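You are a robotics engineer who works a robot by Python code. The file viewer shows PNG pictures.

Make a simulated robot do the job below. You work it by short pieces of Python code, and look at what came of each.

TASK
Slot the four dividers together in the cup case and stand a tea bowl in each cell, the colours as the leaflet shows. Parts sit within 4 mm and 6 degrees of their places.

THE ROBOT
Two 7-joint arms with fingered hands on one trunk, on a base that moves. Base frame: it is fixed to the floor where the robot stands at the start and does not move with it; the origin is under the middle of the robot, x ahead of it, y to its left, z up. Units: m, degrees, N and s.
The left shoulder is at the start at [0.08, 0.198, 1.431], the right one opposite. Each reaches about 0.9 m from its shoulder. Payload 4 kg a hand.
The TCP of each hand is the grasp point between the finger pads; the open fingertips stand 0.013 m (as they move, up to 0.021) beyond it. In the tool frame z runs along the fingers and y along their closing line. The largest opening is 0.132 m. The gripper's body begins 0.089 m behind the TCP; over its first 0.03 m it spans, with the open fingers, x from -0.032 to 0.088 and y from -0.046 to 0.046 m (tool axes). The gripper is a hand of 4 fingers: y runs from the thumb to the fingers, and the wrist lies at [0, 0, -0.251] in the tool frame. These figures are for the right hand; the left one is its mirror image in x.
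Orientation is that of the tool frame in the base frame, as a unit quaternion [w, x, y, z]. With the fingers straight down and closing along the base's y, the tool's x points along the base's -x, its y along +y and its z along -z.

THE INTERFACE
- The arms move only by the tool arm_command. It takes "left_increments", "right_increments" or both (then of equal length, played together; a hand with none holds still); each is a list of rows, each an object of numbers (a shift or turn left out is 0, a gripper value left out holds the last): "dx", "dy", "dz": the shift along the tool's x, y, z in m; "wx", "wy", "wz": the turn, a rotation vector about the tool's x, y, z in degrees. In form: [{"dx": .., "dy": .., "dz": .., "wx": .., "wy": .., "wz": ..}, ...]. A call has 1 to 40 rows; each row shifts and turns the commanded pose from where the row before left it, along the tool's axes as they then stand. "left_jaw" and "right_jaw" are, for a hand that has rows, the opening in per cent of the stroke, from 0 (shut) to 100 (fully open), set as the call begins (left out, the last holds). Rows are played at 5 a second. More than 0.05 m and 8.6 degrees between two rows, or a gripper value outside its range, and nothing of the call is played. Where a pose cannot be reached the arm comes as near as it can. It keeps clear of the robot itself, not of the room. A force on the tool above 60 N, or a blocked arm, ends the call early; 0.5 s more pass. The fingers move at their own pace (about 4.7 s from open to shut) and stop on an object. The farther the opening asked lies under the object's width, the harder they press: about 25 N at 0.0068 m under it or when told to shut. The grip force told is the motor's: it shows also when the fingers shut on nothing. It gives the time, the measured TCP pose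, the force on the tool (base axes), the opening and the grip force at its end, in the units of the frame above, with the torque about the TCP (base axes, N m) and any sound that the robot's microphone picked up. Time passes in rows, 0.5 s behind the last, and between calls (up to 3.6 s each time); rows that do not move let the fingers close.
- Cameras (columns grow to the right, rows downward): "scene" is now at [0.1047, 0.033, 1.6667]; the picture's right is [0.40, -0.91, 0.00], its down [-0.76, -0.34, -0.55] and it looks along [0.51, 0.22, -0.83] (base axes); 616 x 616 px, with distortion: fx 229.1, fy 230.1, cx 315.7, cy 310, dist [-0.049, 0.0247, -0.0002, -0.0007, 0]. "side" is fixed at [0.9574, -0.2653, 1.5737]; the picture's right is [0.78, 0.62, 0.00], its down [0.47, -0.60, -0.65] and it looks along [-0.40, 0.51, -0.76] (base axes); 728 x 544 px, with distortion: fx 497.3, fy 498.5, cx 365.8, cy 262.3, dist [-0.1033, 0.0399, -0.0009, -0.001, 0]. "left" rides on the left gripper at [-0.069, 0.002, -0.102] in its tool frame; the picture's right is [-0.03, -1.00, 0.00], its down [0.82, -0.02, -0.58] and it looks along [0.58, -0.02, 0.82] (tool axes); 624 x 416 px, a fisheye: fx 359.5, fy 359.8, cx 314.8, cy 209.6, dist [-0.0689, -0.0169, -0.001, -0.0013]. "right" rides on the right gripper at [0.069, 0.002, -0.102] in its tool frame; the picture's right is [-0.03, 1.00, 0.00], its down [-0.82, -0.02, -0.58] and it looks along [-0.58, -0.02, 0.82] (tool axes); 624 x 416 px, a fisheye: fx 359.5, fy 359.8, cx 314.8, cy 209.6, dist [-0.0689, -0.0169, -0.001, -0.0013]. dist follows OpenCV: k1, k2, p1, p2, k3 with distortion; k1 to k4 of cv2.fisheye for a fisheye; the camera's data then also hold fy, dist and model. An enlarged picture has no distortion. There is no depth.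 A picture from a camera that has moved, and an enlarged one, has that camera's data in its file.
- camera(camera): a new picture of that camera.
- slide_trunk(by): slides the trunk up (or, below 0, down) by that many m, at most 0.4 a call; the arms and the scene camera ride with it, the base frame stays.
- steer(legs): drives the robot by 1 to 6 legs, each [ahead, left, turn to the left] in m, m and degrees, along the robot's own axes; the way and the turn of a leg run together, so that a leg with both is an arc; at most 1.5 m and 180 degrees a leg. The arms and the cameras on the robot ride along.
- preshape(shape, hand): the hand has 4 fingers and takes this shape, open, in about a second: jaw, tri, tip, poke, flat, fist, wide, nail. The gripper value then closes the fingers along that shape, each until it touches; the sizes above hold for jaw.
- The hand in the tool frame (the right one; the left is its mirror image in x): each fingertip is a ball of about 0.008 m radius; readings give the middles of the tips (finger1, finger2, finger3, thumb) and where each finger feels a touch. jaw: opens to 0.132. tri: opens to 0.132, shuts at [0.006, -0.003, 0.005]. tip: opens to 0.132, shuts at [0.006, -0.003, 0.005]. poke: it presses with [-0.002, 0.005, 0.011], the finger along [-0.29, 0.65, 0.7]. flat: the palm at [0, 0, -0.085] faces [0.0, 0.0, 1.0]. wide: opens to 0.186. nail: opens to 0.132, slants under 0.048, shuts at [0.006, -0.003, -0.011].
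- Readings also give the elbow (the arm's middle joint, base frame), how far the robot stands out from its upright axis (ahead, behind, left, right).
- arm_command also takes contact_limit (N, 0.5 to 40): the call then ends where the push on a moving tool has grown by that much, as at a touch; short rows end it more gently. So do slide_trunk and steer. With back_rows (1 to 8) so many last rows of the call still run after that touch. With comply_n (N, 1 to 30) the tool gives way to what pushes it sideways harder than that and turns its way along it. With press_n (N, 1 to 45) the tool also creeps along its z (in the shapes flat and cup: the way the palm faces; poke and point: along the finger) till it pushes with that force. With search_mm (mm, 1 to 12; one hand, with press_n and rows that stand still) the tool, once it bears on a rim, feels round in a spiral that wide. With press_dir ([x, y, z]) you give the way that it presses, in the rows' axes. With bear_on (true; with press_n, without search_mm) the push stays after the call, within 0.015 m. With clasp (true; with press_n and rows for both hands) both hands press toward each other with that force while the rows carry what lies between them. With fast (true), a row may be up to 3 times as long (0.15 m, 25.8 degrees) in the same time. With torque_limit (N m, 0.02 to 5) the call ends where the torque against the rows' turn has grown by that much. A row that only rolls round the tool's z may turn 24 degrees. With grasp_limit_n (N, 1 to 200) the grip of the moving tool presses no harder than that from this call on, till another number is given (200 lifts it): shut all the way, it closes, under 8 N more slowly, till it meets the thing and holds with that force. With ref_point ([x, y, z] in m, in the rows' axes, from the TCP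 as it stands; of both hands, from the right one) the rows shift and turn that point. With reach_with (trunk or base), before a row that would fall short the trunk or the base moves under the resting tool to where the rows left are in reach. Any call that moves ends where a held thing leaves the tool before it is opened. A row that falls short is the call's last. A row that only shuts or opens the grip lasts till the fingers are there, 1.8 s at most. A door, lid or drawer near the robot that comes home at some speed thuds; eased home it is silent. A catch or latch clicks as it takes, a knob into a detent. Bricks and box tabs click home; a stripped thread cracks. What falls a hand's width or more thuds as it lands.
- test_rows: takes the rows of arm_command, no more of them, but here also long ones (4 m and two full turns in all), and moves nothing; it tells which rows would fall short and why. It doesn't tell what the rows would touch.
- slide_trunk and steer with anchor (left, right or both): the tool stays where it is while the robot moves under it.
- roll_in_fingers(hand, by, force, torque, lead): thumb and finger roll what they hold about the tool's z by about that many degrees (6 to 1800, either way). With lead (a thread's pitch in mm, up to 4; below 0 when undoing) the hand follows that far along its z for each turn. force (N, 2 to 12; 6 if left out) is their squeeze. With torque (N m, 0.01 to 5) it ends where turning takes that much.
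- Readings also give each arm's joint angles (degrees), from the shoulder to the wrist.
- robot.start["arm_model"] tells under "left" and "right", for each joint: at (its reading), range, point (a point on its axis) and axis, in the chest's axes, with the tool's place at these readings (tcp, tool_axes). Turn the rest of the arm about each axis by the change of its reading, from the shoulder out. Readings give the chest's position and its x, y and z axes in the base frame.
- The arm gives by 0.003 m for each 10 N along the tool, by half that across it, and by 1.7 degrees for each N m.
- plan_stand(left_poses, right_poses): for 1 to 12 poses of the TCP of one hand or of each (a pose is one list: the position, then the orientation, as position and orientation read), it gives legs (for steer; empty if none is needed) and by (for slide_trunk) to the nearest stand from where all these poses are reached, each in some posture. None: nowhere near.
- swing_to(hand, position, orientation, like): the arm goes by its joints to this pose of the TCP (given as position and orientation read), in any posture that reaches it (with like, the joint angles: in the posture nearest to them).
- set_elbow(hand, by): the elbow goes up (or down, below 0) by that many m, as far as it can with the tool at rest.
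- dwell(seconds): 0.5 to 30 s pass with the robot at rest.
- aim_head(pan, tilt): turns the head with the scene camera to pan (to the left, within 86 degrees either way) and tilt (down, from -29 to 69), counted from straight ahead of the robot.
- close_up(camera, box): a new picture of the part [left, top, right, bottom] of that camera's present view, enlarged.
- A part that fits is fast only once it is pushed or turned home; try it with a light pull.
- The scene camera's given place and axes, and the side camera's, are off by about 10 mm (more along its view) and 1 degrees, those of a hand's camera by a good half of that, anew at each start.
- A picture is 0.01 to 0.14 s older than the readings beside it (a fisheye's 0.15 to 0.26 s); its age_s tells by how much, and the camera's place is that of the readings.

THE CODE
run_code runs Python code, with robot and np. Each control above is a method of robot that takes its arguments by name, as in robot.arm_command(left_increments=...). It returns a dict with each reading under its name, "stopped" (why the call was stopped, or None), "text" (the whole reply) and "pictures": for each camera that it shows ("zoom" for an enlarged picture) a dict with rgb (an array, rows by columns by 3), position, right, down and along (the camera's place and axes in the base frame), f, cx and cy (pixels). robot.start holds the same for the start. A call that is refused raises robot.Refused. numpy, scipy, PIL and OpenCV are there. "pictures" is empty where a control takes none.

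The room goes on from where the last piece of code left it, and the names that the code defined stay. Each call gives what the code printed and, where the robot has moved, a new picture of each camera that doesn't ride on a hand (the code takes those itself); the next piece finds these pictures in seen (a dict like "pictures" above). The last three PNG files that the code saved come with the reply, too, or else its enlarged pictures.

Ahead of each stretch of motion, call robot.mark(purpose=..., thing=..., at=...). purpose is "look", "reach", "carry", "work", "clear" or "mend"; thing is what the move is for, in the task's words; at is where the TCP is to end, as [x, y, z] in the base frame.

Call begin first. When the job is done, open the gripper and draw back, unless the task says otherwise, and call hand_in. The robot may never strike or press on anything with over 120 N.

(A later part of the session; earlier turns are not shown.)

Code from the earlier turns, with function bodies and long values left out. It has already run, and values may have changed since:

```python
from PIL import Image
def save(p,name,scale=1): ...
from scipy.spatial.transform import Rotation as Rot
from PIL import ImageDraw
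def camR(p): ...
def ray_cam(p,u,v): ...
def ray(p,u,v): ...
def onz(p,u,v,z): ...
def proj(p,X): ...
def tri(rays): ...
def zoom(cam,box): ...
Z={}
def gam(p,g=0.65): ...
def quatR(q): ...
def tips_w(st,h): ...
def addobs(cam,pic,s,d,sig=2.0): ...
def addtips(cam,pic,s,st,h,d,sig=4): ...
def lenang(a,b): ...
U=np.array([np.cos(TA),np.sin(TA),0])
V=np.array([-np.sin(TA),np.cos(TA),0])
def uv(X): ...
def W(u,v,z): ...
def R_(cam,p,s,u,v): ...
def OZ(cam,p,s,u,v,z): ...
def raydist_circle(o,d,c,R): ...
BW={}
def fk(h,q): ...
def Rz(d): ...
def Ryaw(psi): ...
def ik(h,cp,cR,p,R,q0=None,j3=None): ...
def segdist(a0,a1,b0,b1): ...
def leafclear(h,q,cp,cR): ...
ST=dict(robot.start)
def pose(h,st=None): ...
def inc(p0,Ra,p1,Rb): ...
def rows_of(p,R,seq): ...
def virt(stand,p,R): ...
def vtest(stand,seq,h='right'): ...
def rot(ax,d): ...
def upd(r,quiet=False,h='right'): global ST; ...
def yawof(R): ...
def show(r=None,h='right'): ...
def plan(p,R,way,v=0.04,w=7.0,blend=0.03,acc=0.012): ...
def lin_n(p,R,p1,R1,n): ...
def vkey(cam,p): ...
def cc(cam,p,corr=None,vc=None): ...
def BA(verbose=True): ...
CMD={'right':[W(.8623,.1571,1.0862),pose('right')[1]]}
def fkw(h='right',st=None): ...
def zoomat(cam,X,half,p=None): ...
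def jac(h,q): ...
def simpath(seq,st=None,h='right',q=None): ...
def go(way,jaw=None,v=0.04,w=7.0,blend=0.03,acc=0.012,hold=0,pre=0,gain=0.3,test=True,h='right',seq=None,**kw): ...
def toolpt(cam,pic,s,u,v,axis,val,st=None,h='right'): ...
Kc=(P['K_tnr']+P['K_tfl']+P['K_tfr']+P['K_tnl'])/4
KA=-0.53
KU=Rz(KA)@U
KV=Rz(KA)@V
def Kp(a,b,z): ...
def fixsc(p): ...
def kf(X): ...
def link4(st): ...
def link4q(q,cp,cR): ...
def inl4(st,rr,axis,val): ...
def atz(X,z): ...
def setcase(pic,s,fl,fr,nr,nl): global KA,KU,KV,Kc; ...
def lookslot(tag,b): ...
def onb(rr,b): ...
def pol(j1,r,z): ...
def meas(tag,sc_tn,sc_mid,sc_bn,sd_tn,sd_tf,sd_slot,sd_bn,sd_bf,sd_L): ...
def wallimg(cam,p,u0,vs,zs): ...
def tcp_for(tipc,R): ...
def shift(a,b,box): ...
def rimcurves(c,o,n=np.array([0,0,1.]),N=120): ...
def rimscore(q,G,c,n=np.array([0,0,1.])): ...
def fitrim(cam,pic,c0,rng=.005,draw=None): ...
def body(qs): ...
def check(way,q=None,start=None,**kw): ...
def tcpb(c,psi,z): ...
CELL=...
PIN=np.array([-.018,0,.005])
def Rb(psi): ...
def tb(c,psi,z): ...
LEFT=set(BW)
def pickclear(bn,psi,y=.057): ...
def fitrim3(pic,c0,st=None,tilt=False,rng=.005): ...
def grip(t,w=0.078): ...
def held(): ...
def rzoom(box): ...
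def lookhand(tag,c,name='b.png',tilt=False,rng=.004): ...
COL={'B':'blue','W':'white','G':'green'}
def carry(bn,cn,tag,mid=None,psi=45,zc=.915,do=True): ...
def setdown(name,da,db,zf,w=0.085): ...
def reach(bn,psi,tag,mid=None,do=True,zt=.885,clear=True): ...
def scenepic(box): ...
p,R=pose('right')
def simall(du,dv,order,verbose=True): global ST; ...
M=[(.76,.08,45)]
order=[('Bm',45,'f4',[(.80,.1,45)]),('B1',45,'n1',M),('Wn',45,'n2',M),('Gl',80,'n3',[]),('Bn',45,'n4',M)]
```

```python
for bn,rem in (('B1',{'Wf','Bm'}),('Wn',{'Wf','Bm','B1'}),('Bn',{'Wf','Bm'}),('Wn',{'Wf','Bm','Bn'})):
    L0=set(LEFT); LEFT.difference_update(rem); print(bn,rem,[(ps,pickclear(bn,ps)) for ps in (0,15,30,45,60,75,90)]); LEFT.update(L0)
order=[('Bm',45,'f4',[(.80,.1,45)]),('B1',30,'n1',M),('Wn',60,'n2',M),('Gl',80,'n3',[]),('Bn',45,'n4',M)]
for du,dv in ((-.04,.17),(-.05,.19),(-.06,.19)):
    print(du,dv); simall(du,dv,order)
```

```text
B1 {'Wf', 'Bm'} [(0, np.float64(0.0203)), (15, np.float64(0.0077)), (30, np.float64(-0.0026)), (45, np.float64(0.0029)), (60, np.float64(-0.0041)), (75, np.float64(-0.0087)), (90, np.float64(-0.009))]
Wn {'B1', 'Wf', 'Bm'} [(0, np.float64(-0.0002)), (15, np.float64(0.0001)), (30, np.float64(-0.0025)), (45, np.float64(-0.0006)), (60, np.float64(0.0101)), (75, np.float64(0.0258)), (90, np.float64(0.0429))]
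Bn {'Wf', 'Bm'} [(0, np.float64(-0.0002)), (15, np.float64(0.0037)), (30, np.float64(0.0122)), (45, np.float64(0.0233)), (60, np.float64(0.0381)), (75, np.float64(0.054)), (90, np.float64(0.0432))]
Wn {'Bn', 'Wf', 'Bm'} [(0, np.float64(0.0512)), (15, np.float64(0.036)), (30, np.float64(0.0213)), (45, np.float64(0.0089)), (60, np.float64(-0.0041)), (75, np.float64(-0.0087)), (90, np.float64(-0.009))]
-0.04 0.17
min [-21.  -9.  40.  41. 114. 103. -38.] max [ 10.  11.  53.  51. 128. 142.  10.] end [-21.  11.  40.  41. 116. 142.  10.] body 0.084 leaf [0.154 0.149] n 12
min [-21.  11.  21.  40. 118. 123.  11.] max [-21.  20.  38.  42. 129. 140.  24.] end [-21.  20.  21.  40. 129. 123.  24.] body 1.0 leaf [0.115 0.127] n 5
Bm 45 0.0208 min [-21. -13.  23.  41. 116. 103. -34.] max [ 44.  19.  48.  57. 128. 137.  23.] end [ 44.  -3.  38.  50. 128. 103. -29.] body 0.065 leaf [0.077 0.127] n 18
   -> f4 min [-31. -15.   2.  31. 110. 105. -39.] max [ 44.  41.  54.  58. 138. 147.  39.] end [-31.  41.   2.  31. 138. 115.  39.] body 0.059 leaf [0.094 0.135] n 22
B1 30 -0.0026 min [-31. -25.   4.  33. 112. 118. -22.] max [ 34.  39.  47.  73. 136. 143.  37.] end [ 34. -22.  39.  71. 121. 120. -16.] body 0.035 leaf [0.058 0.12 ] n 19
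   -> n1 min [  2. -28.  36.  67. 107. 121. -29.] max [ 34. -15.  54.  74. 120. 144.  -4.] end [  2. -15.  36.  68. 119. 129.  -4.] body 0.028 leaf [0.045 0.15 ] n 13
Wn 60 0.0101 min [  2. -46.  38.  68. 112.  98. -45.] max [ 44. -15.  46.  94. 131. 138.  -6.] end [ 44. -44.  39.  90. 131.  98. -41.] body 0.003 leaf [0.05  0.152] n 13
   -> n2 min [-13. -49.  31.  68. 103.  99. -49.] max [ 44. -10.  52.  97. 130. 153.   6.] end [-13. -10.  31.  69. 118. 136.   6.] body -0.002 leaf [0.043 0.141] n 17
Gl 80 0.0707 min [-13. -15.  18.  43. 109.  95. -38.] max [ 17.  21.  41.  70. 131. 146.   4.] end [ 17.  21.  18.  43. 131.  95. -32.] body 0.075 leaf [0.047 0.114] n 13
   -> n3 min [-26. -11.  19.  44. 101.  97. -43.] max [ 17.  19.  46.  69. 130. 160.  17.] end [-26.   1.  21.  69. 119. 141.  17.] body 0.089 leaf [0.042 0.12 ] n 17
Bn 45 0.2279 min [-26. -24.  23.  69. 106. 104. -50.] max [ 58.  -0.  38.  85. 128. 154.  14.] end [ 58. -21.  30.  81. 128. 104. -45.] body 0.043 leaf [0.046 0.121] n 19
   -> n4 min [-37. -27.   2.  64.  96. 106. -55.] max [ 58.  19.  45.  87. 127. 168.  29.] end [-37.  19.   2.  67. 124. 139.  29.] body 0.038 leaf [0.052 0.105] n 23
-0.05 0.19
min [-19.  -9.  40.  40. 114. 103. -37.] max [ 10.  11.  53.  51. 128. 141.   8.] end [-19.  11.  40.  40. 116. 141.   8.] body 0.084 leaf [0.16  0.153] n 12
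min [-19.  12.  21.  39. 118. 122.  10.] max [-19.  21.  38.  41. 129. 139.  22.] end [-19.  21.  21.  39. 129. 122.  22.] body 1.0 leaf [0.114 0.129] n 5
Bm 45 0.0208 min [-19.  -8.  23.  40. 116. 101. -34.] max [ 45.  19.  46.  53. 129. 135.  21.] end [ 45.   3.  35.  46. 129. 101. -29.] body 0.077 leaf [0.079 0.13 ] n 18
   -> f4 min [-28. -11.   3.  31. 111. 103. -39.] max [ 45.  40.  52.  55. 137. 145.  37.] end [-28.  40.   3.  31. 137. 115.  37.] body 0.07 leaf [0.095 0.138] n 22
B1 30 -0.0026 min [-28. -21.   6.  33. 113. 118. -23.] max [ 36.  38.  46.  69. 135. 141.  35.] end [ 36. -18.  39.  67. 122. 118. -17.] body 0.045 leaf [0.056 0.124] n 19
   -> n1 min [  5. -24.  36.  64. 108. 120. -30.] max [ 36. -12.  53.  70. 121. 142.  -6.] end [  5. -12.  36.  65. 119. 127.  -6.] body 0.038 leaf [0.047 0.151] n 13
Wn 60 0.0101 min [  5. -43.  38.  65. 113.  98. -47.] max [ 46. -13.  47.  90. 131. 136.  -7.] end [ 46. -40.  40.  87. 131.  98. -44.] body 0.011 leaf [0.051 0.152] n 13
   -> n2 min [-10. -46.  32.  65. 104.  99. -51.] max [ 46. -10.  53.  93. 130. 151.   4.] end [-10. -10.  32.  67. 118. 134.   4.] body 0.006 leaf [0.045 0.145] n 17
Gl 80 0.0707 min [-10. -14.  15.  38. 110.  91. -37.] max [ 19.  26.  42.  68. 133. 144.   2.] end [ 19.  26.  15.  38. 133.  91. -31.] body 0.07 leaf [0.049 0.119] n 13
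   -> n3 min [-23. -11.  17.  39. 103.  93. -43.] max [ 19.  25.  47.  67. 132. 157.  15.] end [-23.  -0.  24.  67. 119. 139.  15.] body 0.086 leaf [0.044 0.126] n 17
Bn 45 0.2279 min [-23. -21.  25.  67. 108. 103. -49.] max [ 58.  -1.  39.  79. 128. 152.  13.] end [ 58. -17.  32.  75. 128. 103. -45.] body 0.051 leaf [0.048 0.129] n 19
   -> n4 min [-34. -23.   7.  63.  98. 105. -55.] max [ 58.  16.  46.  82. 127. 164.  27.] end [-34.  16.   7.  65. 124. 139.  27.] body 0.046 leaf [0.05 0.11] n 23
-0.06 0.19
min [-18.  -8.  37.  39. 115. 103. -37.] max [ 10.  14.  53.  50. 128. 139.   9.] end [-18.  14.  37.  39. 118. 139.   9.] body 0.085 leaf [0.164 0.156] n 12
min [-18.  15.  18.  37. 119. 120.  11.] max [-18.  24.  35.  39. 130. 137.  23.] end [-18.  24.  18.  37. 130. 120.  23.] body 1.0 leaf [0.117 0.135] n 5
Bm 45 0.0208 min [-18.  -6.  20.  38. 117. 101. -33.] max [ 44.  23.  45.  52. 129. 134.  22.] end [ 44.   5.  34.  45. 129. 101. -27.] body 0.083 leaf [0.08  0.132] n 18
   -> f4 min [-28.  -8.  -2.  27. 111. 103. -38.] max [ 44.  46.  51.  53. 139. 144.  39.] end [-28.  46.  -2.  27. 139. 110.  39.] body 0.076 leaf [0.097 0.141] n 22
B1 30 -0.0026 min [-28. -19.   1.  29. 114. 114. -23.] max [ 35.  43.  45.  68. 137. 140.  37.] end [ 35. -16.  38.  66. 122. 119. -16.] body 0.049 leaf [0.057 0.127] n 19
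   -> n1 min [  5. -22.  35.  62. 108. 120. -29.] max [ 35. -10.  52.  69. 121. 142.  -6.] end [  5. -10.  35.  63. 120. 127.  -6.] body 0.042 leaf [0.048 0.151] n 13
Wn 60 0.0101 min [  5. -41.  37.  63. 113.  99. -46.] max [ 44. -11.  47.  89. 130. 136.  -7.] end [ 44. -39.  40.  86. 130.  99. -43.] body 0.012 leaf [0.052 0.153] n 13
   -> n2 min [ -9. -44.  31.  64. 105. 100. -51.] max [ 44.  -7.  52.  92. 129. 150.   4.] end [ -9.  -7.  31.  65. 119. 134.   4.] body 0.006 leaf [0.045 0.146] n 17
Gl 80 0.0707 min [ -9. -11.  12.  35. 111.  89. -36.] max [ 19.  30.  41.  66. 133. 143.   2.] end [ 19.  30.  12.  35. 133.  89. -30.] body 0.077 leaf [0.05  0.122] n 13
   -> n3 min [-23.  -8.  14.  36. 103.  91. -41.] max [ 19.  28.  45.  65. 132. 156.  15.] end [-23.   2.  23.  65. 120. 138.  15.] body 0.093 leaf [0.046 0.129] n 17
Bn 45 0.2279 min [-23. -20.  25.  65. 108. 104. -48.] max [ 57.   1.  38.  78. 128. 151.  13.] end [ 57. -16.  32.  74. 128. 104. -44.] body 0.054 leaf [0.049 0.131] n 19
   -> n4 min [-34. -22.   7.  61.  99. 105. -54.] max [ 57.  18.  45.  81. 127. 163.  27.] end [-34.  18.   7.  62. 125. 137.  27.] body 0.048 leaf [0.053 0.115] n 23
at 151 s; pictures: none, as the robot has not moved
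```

```python
def elb(q,dz):
    q=np.array(q,float); a0,b0,_=jac('right',q); z0=fk('right',q)[2][3][2]
    if dz==0: return q
    for it in range(400):
        a,b,J=jac('right',q); n=np.linalg.svd(J)[2][-1]
        if (fk('right',q+n*.5)[2][3][2]-fk('right',q)[2][3][2])*dz<0: n=-n
        e=np.r_[a0-a,Rot.from_matrix(b0@b.T).as_rotvec()]
        q=q+n*.5+np.degrees(np.linalg.pinv(J)@e)
        if abs(fk('right',q)[2][3][2]-z0)>=abs(dz): break
    return q
def simall(du,dv,order):
    global ST
    S0=ST; C0=list(CMD['right']); L0=set(LEFT)
    try:
        d=U*du+V*dv
        p,R=CMD['right']; c=p+R@PIN; ce=Kp(*CELL['f3'],0)
        way=[tb(c,yawof(R),.915),tb(ce-d,45+KA,.915)]
        q=check(way,blend=.018)[-1]
        ST=dict(ST); ST['chest position']=np.array(ST['chest position'])+d
        st=tb(ce,45+KA,.915); w=[tb(ce,45+KA,.841)]; q=check(w,q=q,start=st)[-1]; st=w[-1]; LEFT.discard('Wf')
        for bn,psi,cn,mid,e in order:
            c=st[0]+st[1]@PIN; ce=Kp(*CELL[cn],0)
            w=[tb(c,45+KA,.885)]+[tb(W(*m[:2],0),m[2],.885) for m in mid]+[tb(BW[bn],psi,.877),tb(BW[bn],psi,.836)]
            print(bn,psi,pickclear(bn,psi),end=' '); q=check(w,q=q,start=st)[-1]; st=w[-1]; LEFT.discard(bn)
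            q=elb(q,e)
            w=[tb(BW[bn],psi,.915)]+[tb(W(*m[:2],0),m[2],.915) for m in mid[::-1]]+[tb(ce,45+KA,.915),tb(ce,45+KA,.841)]
            print('   ->',cn,end=' '); q=check(w,q=q,start=st)[-1]; st=w[-1]
    finally:
        ST=S0; CMD['right']=C0; LEFT.clear(); LEFT.update(L0)
M=[(.77,.07,45)]
for du,dv,e in ((-.05,.19,.02),(-.05,.19,.035),(-.06,.21,.025)):
    order=[('Bm',45,'f4',[(.80,.1,45)],0),('Bn',40,'n1',M,e),('Wn',15,'n2',M,0),('Gl',80,'n3',[],0),('B1',45,'n4',M,0)]
    print(du,dv,e); simall(du,dv,order)
```

```text
-0.05 0.19 0.02
min [-19.  -9.  40.  40. 114. 103. -37.] max [ 10.  11.  53.  51. 128. 141.   8.] end [-19.  11.  40.  40. 116. 141.   8.] body 0.084 leaf [0.16  0.153] n 12
min [-19.  12.  21.  39. 118. 122.  10.] max [-19.  21.  38.  41. 129. 139.  22.] end [-19.  21.  21.  39. 129. 122.  22.] body 1.0 leaf [0.114 0.129] n 5
Bm 45 0.0208 min [-19.  -8.  23.  40. 116. 101. -34.] max [ 45.  19.  46.  53. 129. 135.  21.] end [ 45.   3.  35.  46. 129. 101. -29.] body 0.077 leaf [0.079 0.13 ] n 18
   -> f4 min [-28. -11.   3.  31. 111. 103. -39.] max [ 45.  40.  52.  55. 137. 145.  37.] end [-28.  40.   3.  31. 137. 115.  37.] body 0.07 leaf [0.095 0.138] n 22
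Bn 40 0.019 min [-28. -24.   6.  33. 113. 103. -44.] max [ 58.  38.  47.  72. 135. 140.  35.] end [ 58. -20.  40.  68. 128. 103. -39.] body 0.047 leaf [0.073 0.124] n 22
   -> n1 min [  5. -33.  49.  51. 114. 100. -44.] max [ 58. -18.  66.  62. 129. 135.  -2.] end [  5. -18.  49.  53. 123. 122.  -2.] body 0.029 leaf [0.058 0.16 ] n 16
Wn 15 0.036 min [  5. -41.  51.  51. 117. 115. -18.] max [ 47. -16.  61.  69. 124. 129.  -3.] end [ 47. -37.  54.  67. 124. 115. -10.] body 0.016 leaf [0.062 0.16 ] n 14
   -> n2 min [-10. -44.  46.  52. 112. 116. -23.] max [ 47. -15.  68.  71. 123. 142.   9.] end [-10. -15.  46.  55. 123. 128.   9.] body 0.009 leaf [0.056 0.155] n 18
Gl 80 0.0707 min [-10. -19.  24.  28. 116.  88. -34.] max [ 19.  24.  55.  56. 134. 136.   7.] end [ 19.  24.  24.  28. 134.  88. -29.] body 0.054 leaf [0.061 0.136] n 13
   -> n3 min [-23. -16.  26.  29. 111.  90. -39.] max [ 19.  22.  59.  54. 133. 147.  20.] end [-23.  -7.  39.  54. 124. 132.  20.] body 0.071 leaf [0.056 0.138] n 17
B1 45 0.0968 min [-23. -29.  41.  54. 115. 108. -29.] max [ 35.  -8.  56.  64. 126. 142.  18.] end [ 35. -26.  49.  62. 126. 108. -24.] body 0.029 leaf [0.057 0.14 ] n 16
   -> n4 min [-34. -32.  26.  50. 109. 110. -34.] max [ 35.   9.  62.  66. 128. 152.  31.] end [-34.   9.  26.  51. 128. 133.  31.] body 0.023 leaf [0.062 0.123] n 20
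-0.05 0.19 0.035
min [-19.  -9.  40.  40. 114. 103. -37.] max [ 10.  11.  53.  51. 128. 141.   8.] end [-19.  11.  40.  40. 116. 141.   8.] body 0.084 leaf [0.16  0.153] n 12
min [-19.  12.  21.  39. 118. 122.  10.] max [-19.  21.  38.  41. 129. 139.  22.] end [-19.  21.  21.  39. 129. 122.  22.] body 1.0 leaf [0.114 0.129] n 5
Bm 45 0.0208 min [-19.  -8.  23.  40. 116. 101. -34.] max [ 45.  19.  46.  53. 129. 135.  21.] end [ 45.   3.  35.  46. 129. 101. -29.] body 0.077 leaf [0.079 0.13 ] n 18
   -> f4 min [-28. -11.   3.  31. 111. 103. -39.] max [ 45.  40.  52.  55. 137. 145.  37.] end [-28.  40.   3.  31. 137. 115.  37.] body 0.07 leaf [0.095 0.138] n 22
Bn 40 0.019 min [-28. -24.   6.  33. 113. 103. -44.] max [ 58.  38.  47.  72. 135. 140.  35.] end [ 58. -20.  40.  68. 128. 103. -39.] body 0.047 leaf [0.073 0.124] n 22
   -> n1 min [  5. -37.  58.  42. 117.  96. -40.] max [ 58. -20.  75.  53. 131. 130.   1.] end [  5. -20.  58.  45. 125. 118.   1.] body 0.022 leaf [0.066 0.167] n 16
Wn 15 0.036 min [  5. -45.  59.  43. 120. 111. -15.] max [ 47. -19.  71.  61. 126. 125.   0.] end [ 47. -41.  64.  59. 126. 111.  -7.] body 0.008 leaf [0.071 0.17 ] n 14
   -> n2 min [-10. -49.  55.  43. 116. 112. -19.] max [ 47. -18.  77.  63. 126. 137.  12.] end [-10. -18.  55.  47. 125. 124.  12.] body 0.002 leaf [0.065 0.162] n 18
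Gl 80 0.0707 min [-10. -22.  29.  22. 120.  85. -32.] max [ 19.  23.  64.  47. 134. 131.  11.] end [ 19.  23.  29.  22. 134.  85. -27.] body 0.046 leaf [0.07  0.149] n 13
   -> n3 min [-23. -18.  31.  23. 116.  87. -36.] max [ 19.  21.  67.  45. 134. 141.  23.] end [-23. -10.  48.  45. 127. 128.  23.] body 0.064 leaf [0.066 0.147] n 17
B1 45 0.0968 min [-23. -33.  50.  44. 119. 104. -25.] max [ 35. -11.  66.  55. 128. 137.  22.] end [ 35. -30.  59.  53. 128. 104. -21.] body 0.019 leaf [0.063 0.15 ] n 16
   -> n4 min [-34. -36.  35.  41. 115. 106. -29.] max [ 35.   5.  72.  57. 131. 145.  34.] end [-34.   5.  35.  42. 131. 128.  34.] body 0.014 leaf [0.068 0.133] n 20
-0.06 0.21 0.025
min [-16.  -8.  39.  39. 115. 103. -38.] max [ 10.  12.  53.  50. 128. 139.   7.] end [-16.  12.  39.  39. 117. 139.   7.] body 0.086 leaf [0.166 0.157] n 11
min [-16.  13.  20.  38. 118. 121.   8.] max [-16.  22.  37.  40. 129. 138.  21.] end [-16.  22.  20.  38. 129. 121.  21.] body 1.0 leaf [0.114 0.132] n 5
Bm 45 0.0208 min [-16.  -3.  22.  39. 117.  99. -33.] max [ 45.  20.  44.  50. 129. 134.  19.] end [ 45.   9.  31.  42. 129.  99. -28.] body 0.089 leaf [0.081 0.133] n 18
   -> f4 min [-26.  -6.   4.  31. 112. 101. -38.] max [ 45.  39.  50.  51. 136. 143.  35.] end [-26.  39.   4.  31. 136. 114.  35.] body 0.082 leaf [0.098 0.141] n 22
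Bn 40 0.019 min [-26. -19.   7.  33. 114. 102. -44.] max [ 59.  37.  46.  67. 134. 138.  33.] end [ 59. -15.  39.  64. 128. 102. -39.] body 0.057 leaf [0.075 0.128] n 22
   -> n1 min [  8. -29.  52.  44. 116.  98. -43.] max [ 59. -15.  68.  54. 130. 131.  -2.] end [  8. -16.  52.  48. 124. 118.  -2.] body 0.038 leaf [0.062 0.162] n 16
Wn 15 0.036 min [  8. -38.  53.  45. 119. 113. -18.] max [ 48. -13.  64.  62. 125. 126.  -3.] end [ 48. -34.  57.  60. 125. 113. -10.] body 0.023 leaf [0.067 0.164] n 14
   -> n2 min [ -6. -41.  50.  45. 114. 115. -22.] max [ 48. -15.  71.  64. 124. 138.   8.] end [ -6. -15.  50.  50. 124. 125.   8.] body 0.016 leaf [0.061 0.16 ] n 18
Gl 80 0.0707 min [ -6. -19.  19.  22. 118.  83. -33.] max [ 21.  31.  59.  51. 135. 132.   7.] end [ 21.  31.  19.  22. 135.  83. -27.] body 0.058 leaf [0.065 0.146] n 13
   -> n3 min [-20. -16.  22.  23. 114.  85. -38.] max [ 21.  29.  63.  49. 135. 143.  19.] end [-20.  -8.  44.  48. 125. 129.  19.] body 0.076 leaf [0.061 0.147] n 17
B1 45 0.0968 min [-20. -26.  46.  46. 117. 105. -28.] max [ 37.  -9.  60.  56. 127. 138.  18.] end [ 37. -23.  53.  54. 127. 105. -24.] body 0.035 leaf [0.058 0.15 ] n 16
   -> n4 min [-31. -29.  32.  45. 112. 107. -33.] max [ 37.   6.  66.  58. 128. 147.  30.] end [-31.   6.  32.  46. 128. 130.  30.] body 0.03 leaf [0.063 0.132] n 20
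at 151 s; pictures: none, as the robot has not moved
```

```python
p,R=CMD['right']; c=p+R@PIN; ce=Kp(*CELL['f3'],0)
robot.mark(purpose='carry',thing='white tea bowl',at=tb(ce,45+KA,.841)[0].tolist())
r=go([tb(c,yawof(R),.918)],v=.025,acc=.006,gain=.3); LEFT.discard('Wf')
assert not r['stopped'] and ST['right_touch'][1] is not None
r=upd(robot.steer(legs=[[-0.049,0.185,0]])); CMD['right']=list(pose('right'))
print(ST['robot x, y, heading'])
t=lookhand('wf2',held())
```

```text
t=152.8 stop=None uvz=[ 0.8948 -0.0892  0.9274] yaw=80.07 zax=[-0.0627 -0.3359 -0.9398] F=[-1.5  0.6 -1.1] T=[-0.03  0.02 -0.02] w=0.0706 g=0.0
    q [10.2, -9.8, 55.5, 49.0, 121.5, 115.8, -40.2] leaf [0.185 0.177] chest [0.4135 0.266  1.4333] {'right_touch': [None, [-0.0189, 0.0405, 0.0042], [-0.0165, -0.0403, 0.0047], None], "right joints allow a turn about the tool's z of": [220.0, -140.0], 'stops so far': 1}
    rows 8 meas-cmd mm [-0.3 -0.2 -1.5] deg [ 0.06  0.2  -0.08]
t=155.1 stop=None uvz=[0.8462 0.0971 0.929 ] yaw=80.09 zax=[-0.0561 -0.339  -0.9391] F=[-0.2 -0.5 -0.6] T=[-0.   -0.01  0.02] w=0.0699 g=0.0
    q [10.2, -10.1, 55.5, 49.3, 121.5, 115.5, -40.0] leaf [0.105 0.15 ] chest [0.3624 0.4527 1.4322] {'right_touch': [None, [-0.0188, 0.0401, 0.0032], [-0.0172, -0.0399, 0.0041], None], 'stops so far': 1}
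[0.2016, 0.5374, 18.6]
rim - pinch (x,y,down) mm [ 1.4 -0.8 -8.6] world [0.8493 0.1106 0.9267] case [ 0.0434 -0.2082  0.9267] 1311
at 155 s; pictures: scene, side, b.png
```

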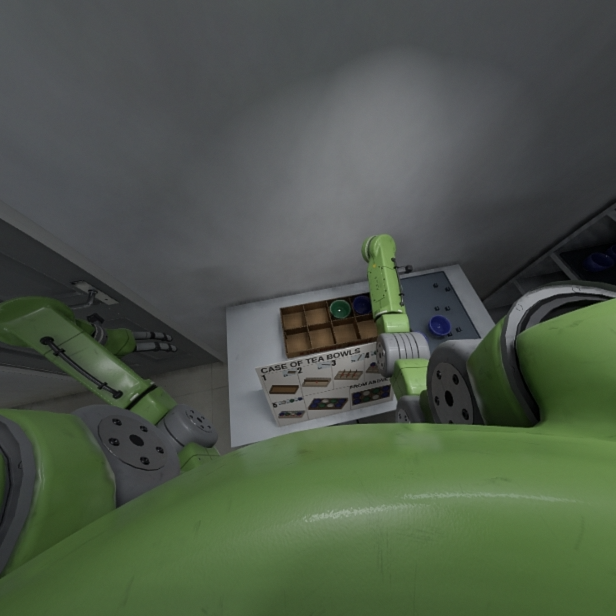

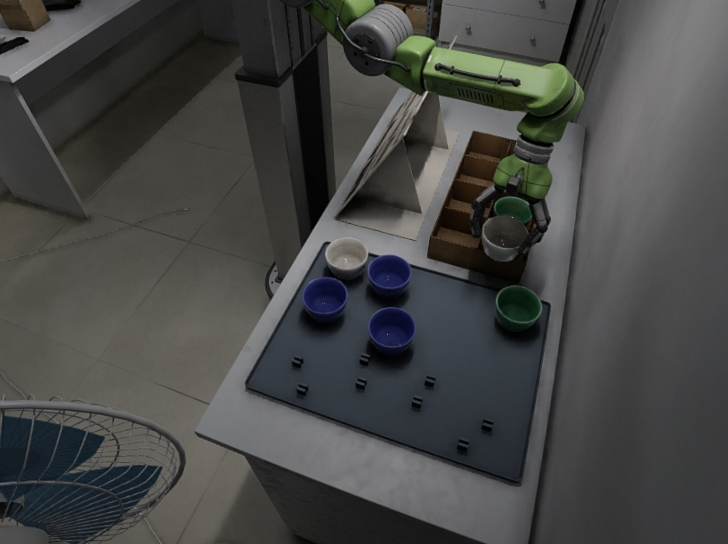

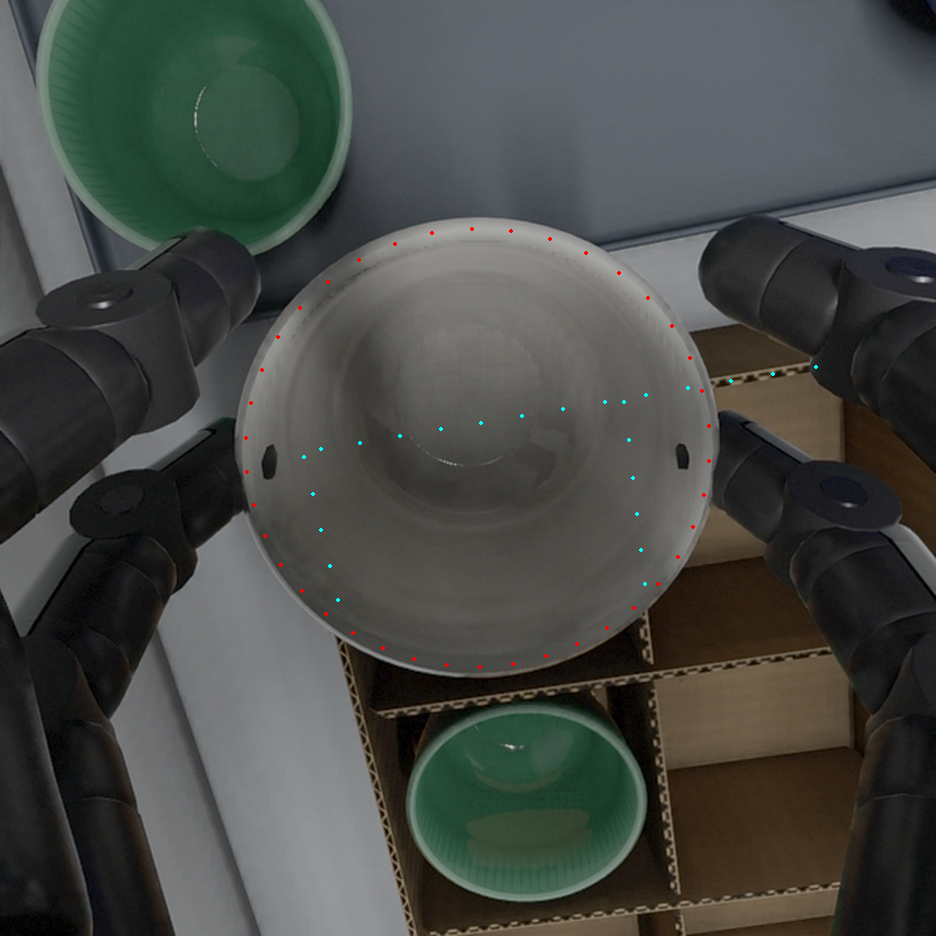

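```python
Kc=Kc+KU*(-.0008)+KV*(-.0012)
def carry(bn,cn,tag,mid=None,psi=45,zc=.915,do=True,lift=True,lf=.058):
    p,R=CMD['right']; c=p+R@PIN; ce=Kp(*CELL[cn],0); ps0=yawof(R)
    way=([tb(c,ps0,zc)] if lift else [])+(mid or [])+[tb(ce,psi+KA,zc),tb(ce,psi+KA,.858)]
    check(way+[tb(ce,psi+KA,.84)],blend=.018); l=check.leaf; check(way,blend=.018)
    if not do: return
    assert check.body>0 and check.leaf>lf,(check.body,check.leaf)
    robot.mark(purpose='carry',thing=COL[bn[0]]+' tea bowl',at=tb(ce,psi+KA,.841)[0].tolist())
    r=go(way,v=.025,acc=.006,blend=.018,gain=.4); LEFT.discard(bn)
    t=lookhand(tag,held())
    Z['sd'+tag]=zoomat('side',atz(ce,.85),50); save(gam(Z['sd'+tag],.55),'c.png',1.2)
    return t
t=carry('Wf','f3','wf3',lift=False); print(CELL['f3'])
```

```text
min [-19.  -9.  22.  37. 115. 117. -39.] max [  9.  20.  55.  49. 130. 139.  23.] end [-19.  20.  22.  37. 130. 121.  23.] body 0.081 leaf [0.107 0.131] n 12
min [-19.  -9.  27.  39. 115. 117. -38.] max [  9.  18.  55.  49. 127. 139.  20.] end [-19.  18.  27.  39. 127. 126.  20.] body 0.081 leaf [0.107 0.133] n 11
t=159.8 stop=None uvz=[0.843  0.3534 0.8675] yaw=44.19 zax=[-0.247  -0.2347 -0.9402] F=[-0.4 -0.5 -1.1] T=[-0.02  0.02 -0.03] w=0.07 g=0.1
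    q [-18.7, 17.0, 26.1, 40.5, 126.5, 127.1, 19.4] leaf [0.114 0.129] chest [0.3633 0.4506 1.4326] {'right_touch': [None, [-0.0193, 0.0397, 0.0034], [-0.0168, -0.0395, 0.0035], None], "right joints allow a turn about the tool's z of": [150.0, -200.0], 'stops so far': 1}
    rows 17 meas-cmd mm [-2.4 -1.5 -1.4] deg [ 0.2   0.09 -0.09]
rim - pinch (x,y,down) mm [ 1.5 -0.9 -8.9] world [0.8535 0.3623 0.8656] case [0.0449 0.0448 0.8656] 1508
(0.0477, 0.048)
at 160 s; pictures: scene, side, b.png, c.png
```

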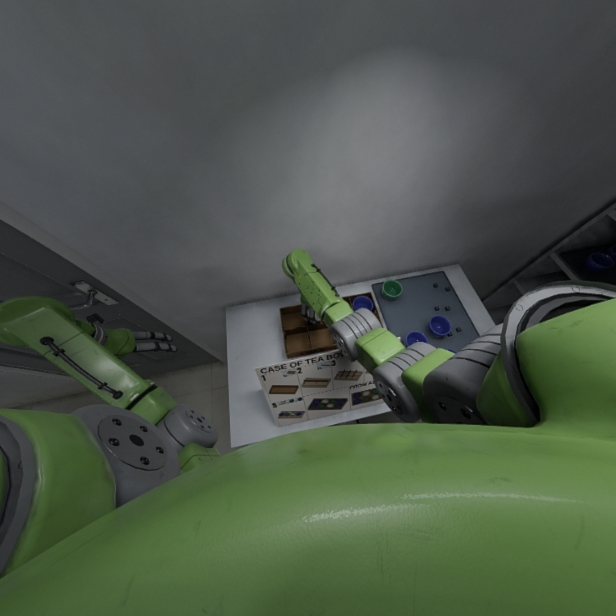

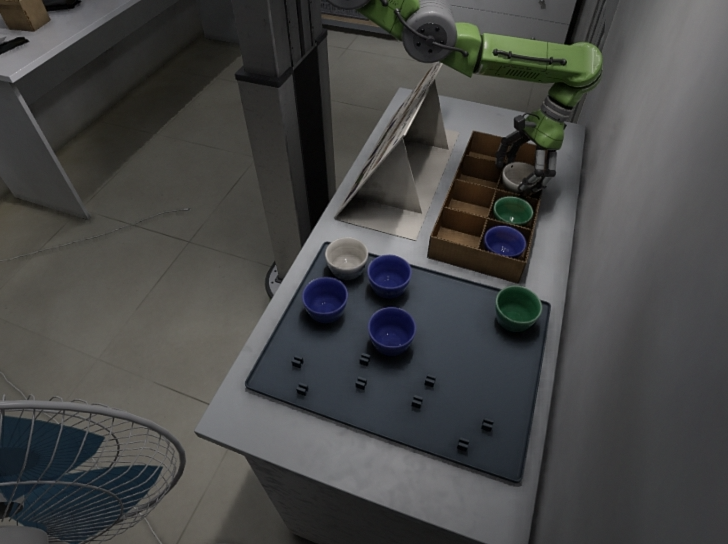

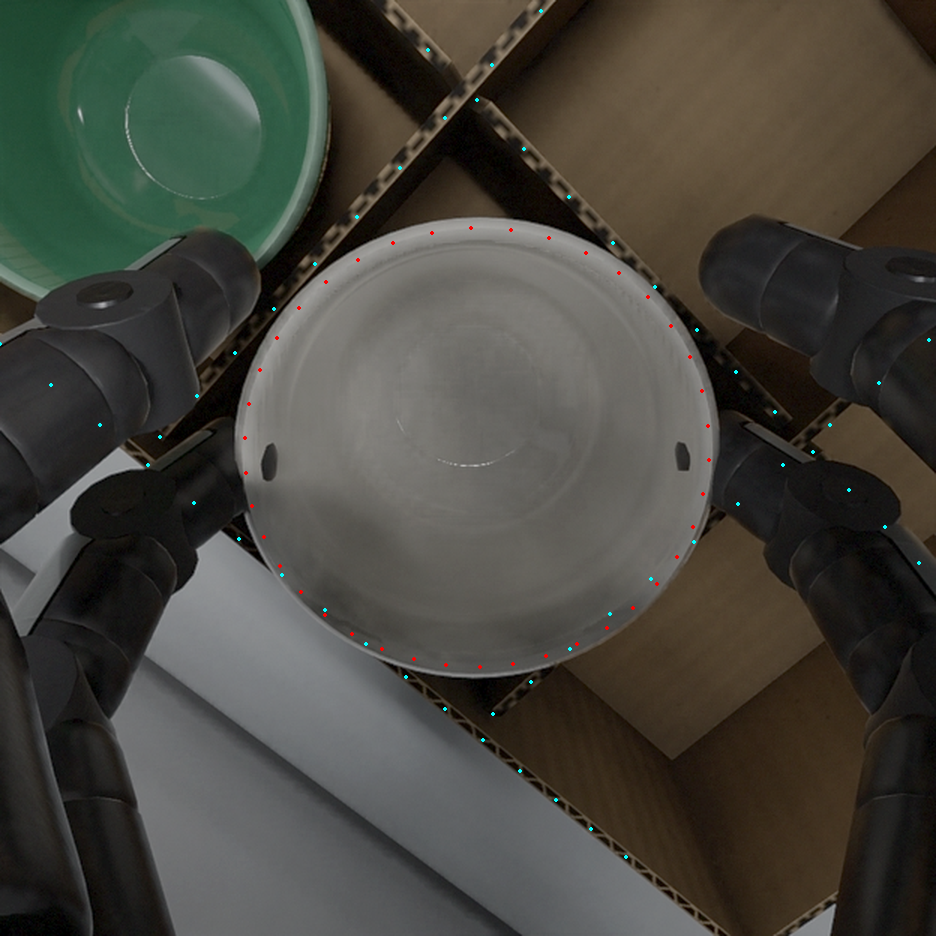

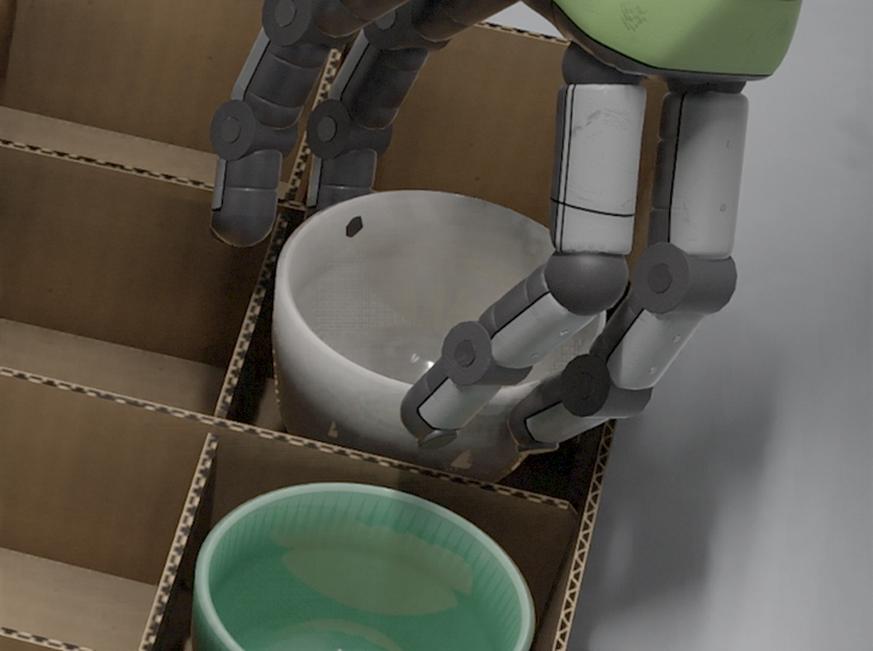

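```python
setdown('white',0.0015,0.0021,0.841,w=0.084)
t=lookhand('wf4',Kp(*CELL['f3'],.8406))
reach('Bm',45,'x',mid=[tb(W(.80,.1,0),45,.885)],do=False);
```

```text
t=161.2 stop=None uvz=[0.8446 0.3549 0.8519] yaw=44.19 zax=[-0.247  -0.2347 -0.9402] F=[ 0.7 -0.4 -1.4] T=[-0.03  0.04  0.04] w=0.07 g=0.2
    q [-18.8, 19.7, 22.0, 39.2, 129.2, 122.8, 22.5] leaf [0.112 0.128] chest [0.3633 0.4506 1.4326] {'right_touch': [None, [-0.0185, 0.0393, 0.0041], [-0.0166, -0.0403, 0.0037], None], "right joints allow a turn about the tool's z of": [150.0, -200.0], 'stops so far': 1}
    rows 5 meas-cmd mm [-1.5 -1.5 -0.3] deg [ 0.06  0.03 -0.03]
pinch [0.0468 0.048  0.8411]
t=165.9 stop=None uvz=[0.8444 0.3547 0.8518] yaw=44.19 zax=[-0.247  -0.2347 -0.9402] F=[-0.9  0.5 -1.7] T=[-0.01  0.04  0.01] w=0.0821 g=0.0
    q [-18.8, 19.6, 22.0, 39.3, 129.2, 122.8, 22.5] leaf [0.112 0.128] chest [0.3633 0.4506 1.4326] {'left_mean force': [0.06, 0.0, 0.0], 'right_mean force': [-0.02, 0.01, -1.23], 'right_touch': [None, [-0.0194, 0.0412, 0.0052], [-0.0168, -0.0413, 0.0045], None], "right joints allow a turn about the tool's z of": [150.0, -200.0], 'stops so far': 1}
    rows 1 meas-cmd mm [-1.2 -1.2 -0.3] deg [ 0.02  0.01 -0.01]
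[[0.0183, 0.0493, 0.0051], [-0.0187, 0.0481, 0.0055], [-0.0175, -0.0472, 0.0057], [0.0182, -0.0499, 0.0058]]
rim - pinch (x,y,down) mm [ 2.  -1.1 -7.6] world [0.8547 0.3632 0.8486] case [0.046  0.0457 0.8486] 1727
min [-19.  -9.  23.  39. 117. 102. -34.] max [ 44.  19.  47.  53. 128. 135.  21.] end [ 44.   1.  36.  46. 128. 102. -28.] body 0.074 leaf [0.079 0.13 ] n 18
  pickclear 0.0208 True
at 166 s; pictures: scene, side, b.png
```

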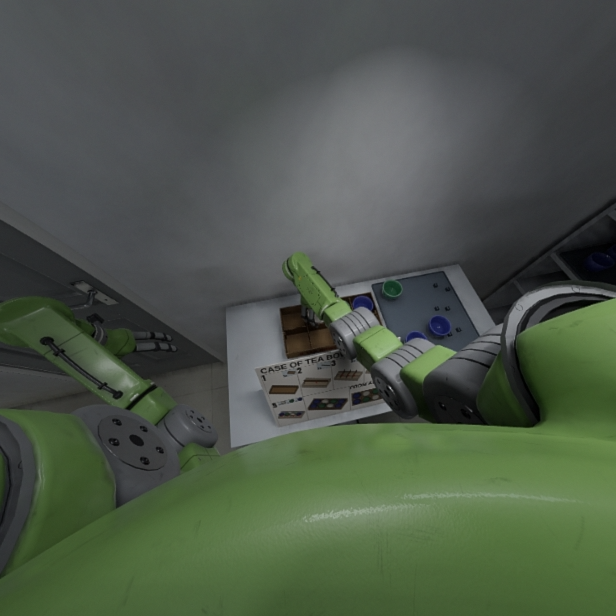

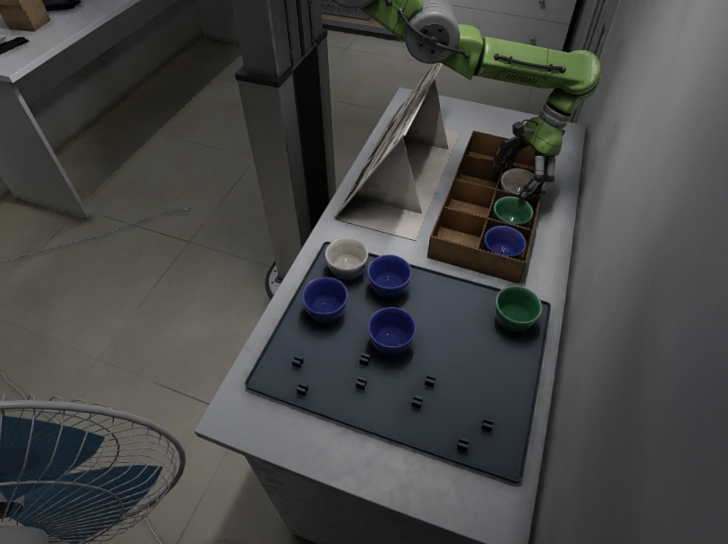

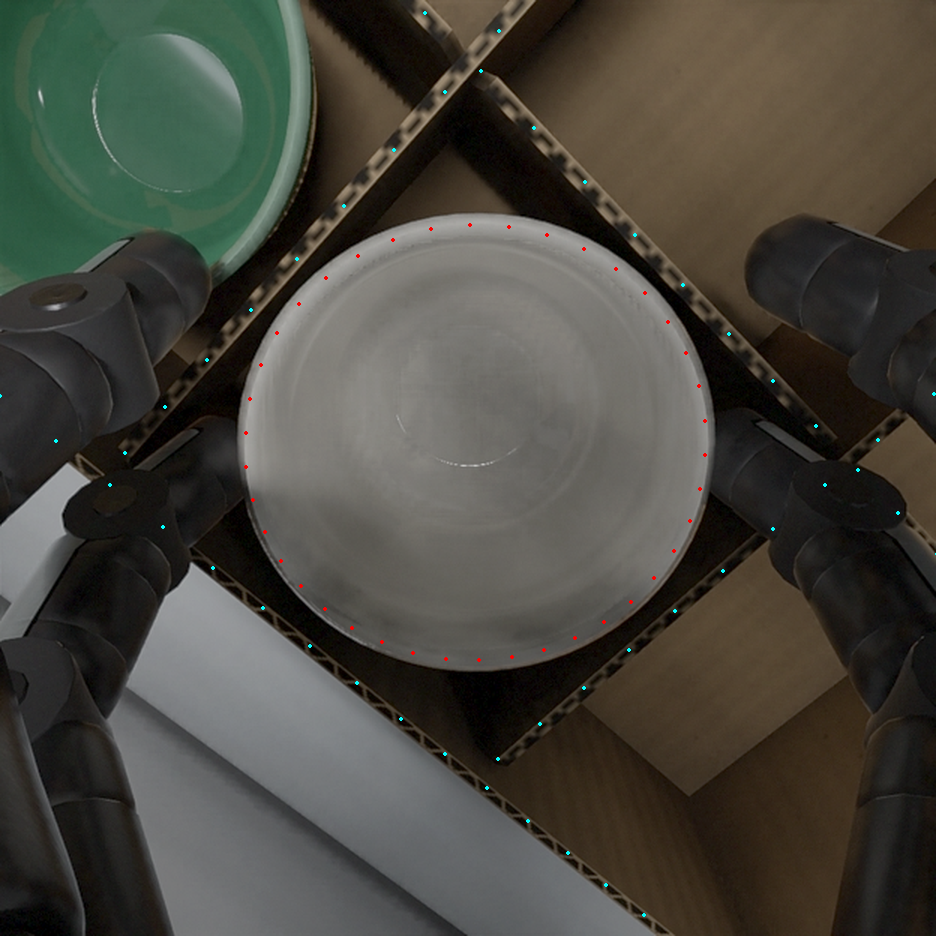

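```python
p,R=CMD['right']
r=go([],seq=[(p+KV*.0009+[0,0,-.0005],R)],jaw=0.0872,hold=1,gain=.2); print(ST['right_fingertips'])
t=lookhand('wf5',Kp(*CELL['f3'],.8406))
```

```text
t=166.9 stop=None uvz=[0.8446 0.3558 0.8516] yaw=44.04 zax=[-0.2432 -0.2358 -0.9409] F=[-2.2 -0.5  2.1] T=[-0.05 -0.06 -0.09] w=0.0852 g=0.1
    q [-19.0, 19.8, 21.8, 39.2, 129.4, 122.6, 22.9] leaf [0.112 0.129] chest [0.3627 0.4509 1.433 ] {'right_touch': [None, None, [-0.0245, -0.0597, -0.002], None], "right joints allow a turn about the tool's z of": [150.0, -200.0], 'stops so far': 1}
    rows 2 meas-cmd mm [-0.8 -0.8  0. ] deg [-0.07 -0.25 -0.06]
[[0.0177, 0.051, 0.0052], [-0.0179, 0.0511, 0.0047], [-0.0183, -0.0504, 0.0046], [0.0184, -0.0507, 0.0049]]
rim - pinch (x,y,down) mm [ 1.6 -2.5  0. ] world [0.8561 0.3635 0.8408] case [0.0474 0.046  0.8408] 1601
at 167 s; pictures: scene, side, b.png
```

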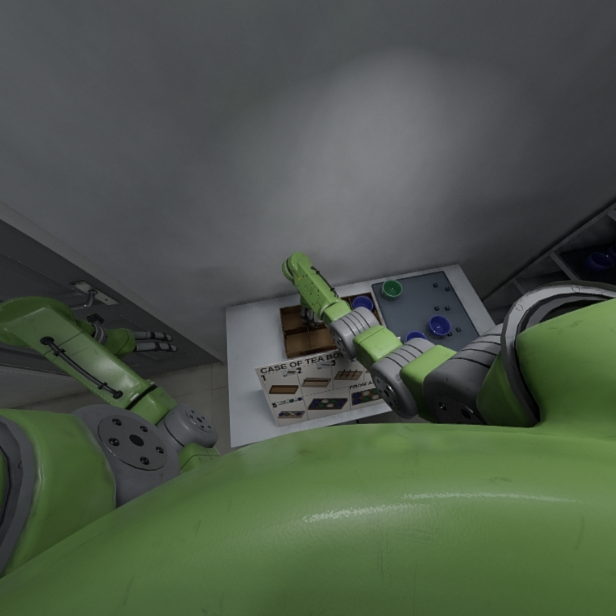

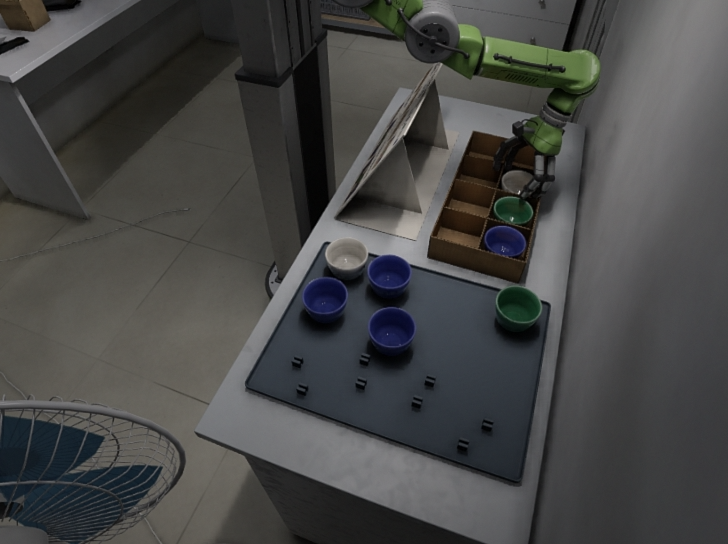

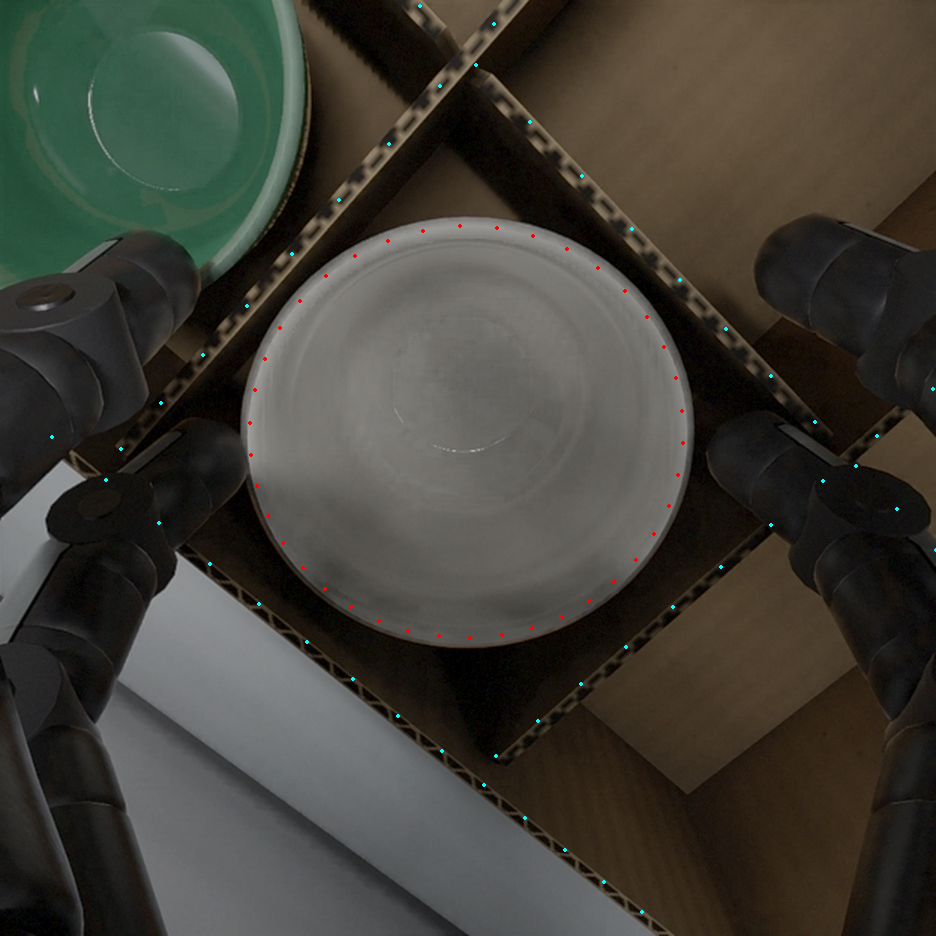

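```python
import cv2
def ortho(pic,z,a0,a1,b0,b1,s=5000,cam='right'):
    aa,bb=np.meshgrid(np.arange(a1,a0,-1/s),np.arange(b1,b0,-1/s),indexing='ij')
    X=atz(Kc,z)+aa[...,None]*KU+bb[...,None]*KV
    x=proj(cc(cam,pic),X.reshape(-1,3)).reshape(aa.shape+(2,)).astype(np.float32)
    im=Image.fromarray(cv2.remap(gam(pic),x[...,0],x[...,1],cv2.INTER_CUBIC)); d=ImageDraw.Draw(im)
    for a in (-.0955,0,.0955):
        for b in np.arange(-.19,.191,.01): d.ellipse([(b1-b)*s-1,(a1-a)*s-1,(b1-b)*s+1,(a1-a)*s+1],fill='cyan')
    for b in (-.1915,-.096,0,.096,.1915):
        for a in np.arange(-.09,.091,.01): d.ellipse([(b1-b)*s-1,(a1-a)*s-1,(b1-b)*s+1,(a1-a)*s+1],fill='cyan')
    return im
pic=Z['o3']=rzoom([130,20,526,416])
ortho(pic,.8455,-.03,.11,-.03,.21).save('a.png')
```

```text
at 167 s; pictures: a.png
```

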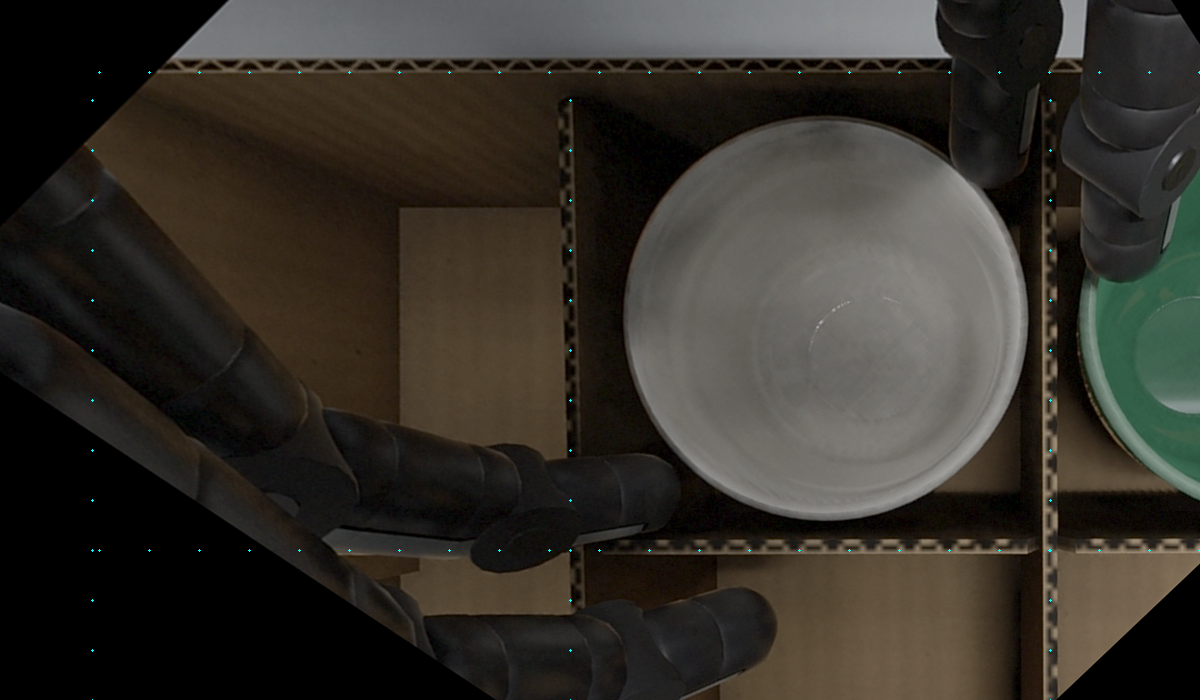

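```python
t=reach('Bm',45,'bm1',mid=[tb(W(.80,.1,0),45,.885)])
```

```text
min [-19.  -9.  23.  39. 117. 102. -33.] max [ 44.  19.  47.  53. 128. 135.  22.] end [ 44.   1.  36.  46. 128. 102. -28.] body 0.075 leaf [0.079 0.13 ] n 18
  pickclear 0.0208 True
t=168.0 stop=None uvz=[0.8465 0.356  0.873 ] yaw=44.17 zax=[-0.2452 -0.2344 -0.9407] F=[-0.4 -0.4  0.4] T=[ 0.02 -0.02 -0.02] w=0.0867 g=0.2
    q [-18.9, 17.1, 26.8, 40.5, 125.9, 128.2, 18.7] leaf [0.119 0.133] chest [0.3634 0.4509 1.4341] {"right joints allow a turn about the tool's z of": [160.0, -200.0], 'stops so far': 1}
    rows 3 meas-cmd mm [ 1.3 -0.4 -0.6] deg [0.08 0.07 0.05]
t=172.5 stop=None uvz=[ 0.6934 -0.1103  0.8494] yaw=44.91 zax=[-0.2447 -0.2403 -0.9394] F=[-0.3  1.   0.4] T=[ 0.01 -0.   -0.01] w=0.0932 g=0.0
    q [44.2, 0.9, 36.8, 46.1, 128.2, 101.8, -28.5] leaf [0.097 0.143] chest [0.3622 0.4502 1.4327] {"right joints allow a turn about the tool's z of": [200.0, -150.0], 'stops so far': 1}
    rows 19 meas-cmd mm [ 0.2 -1.8  2.7] deg [ 0.06  0.14 -0.14]
rim - pinch (x,y,down) mm [ 0.7  0.5 -3.1] world [ 0.7034 -0.0997  0.8416] case [-0.0988 -0.4193  0.8416] 1301
at 173 s; pictures: scene, side, b.png
```

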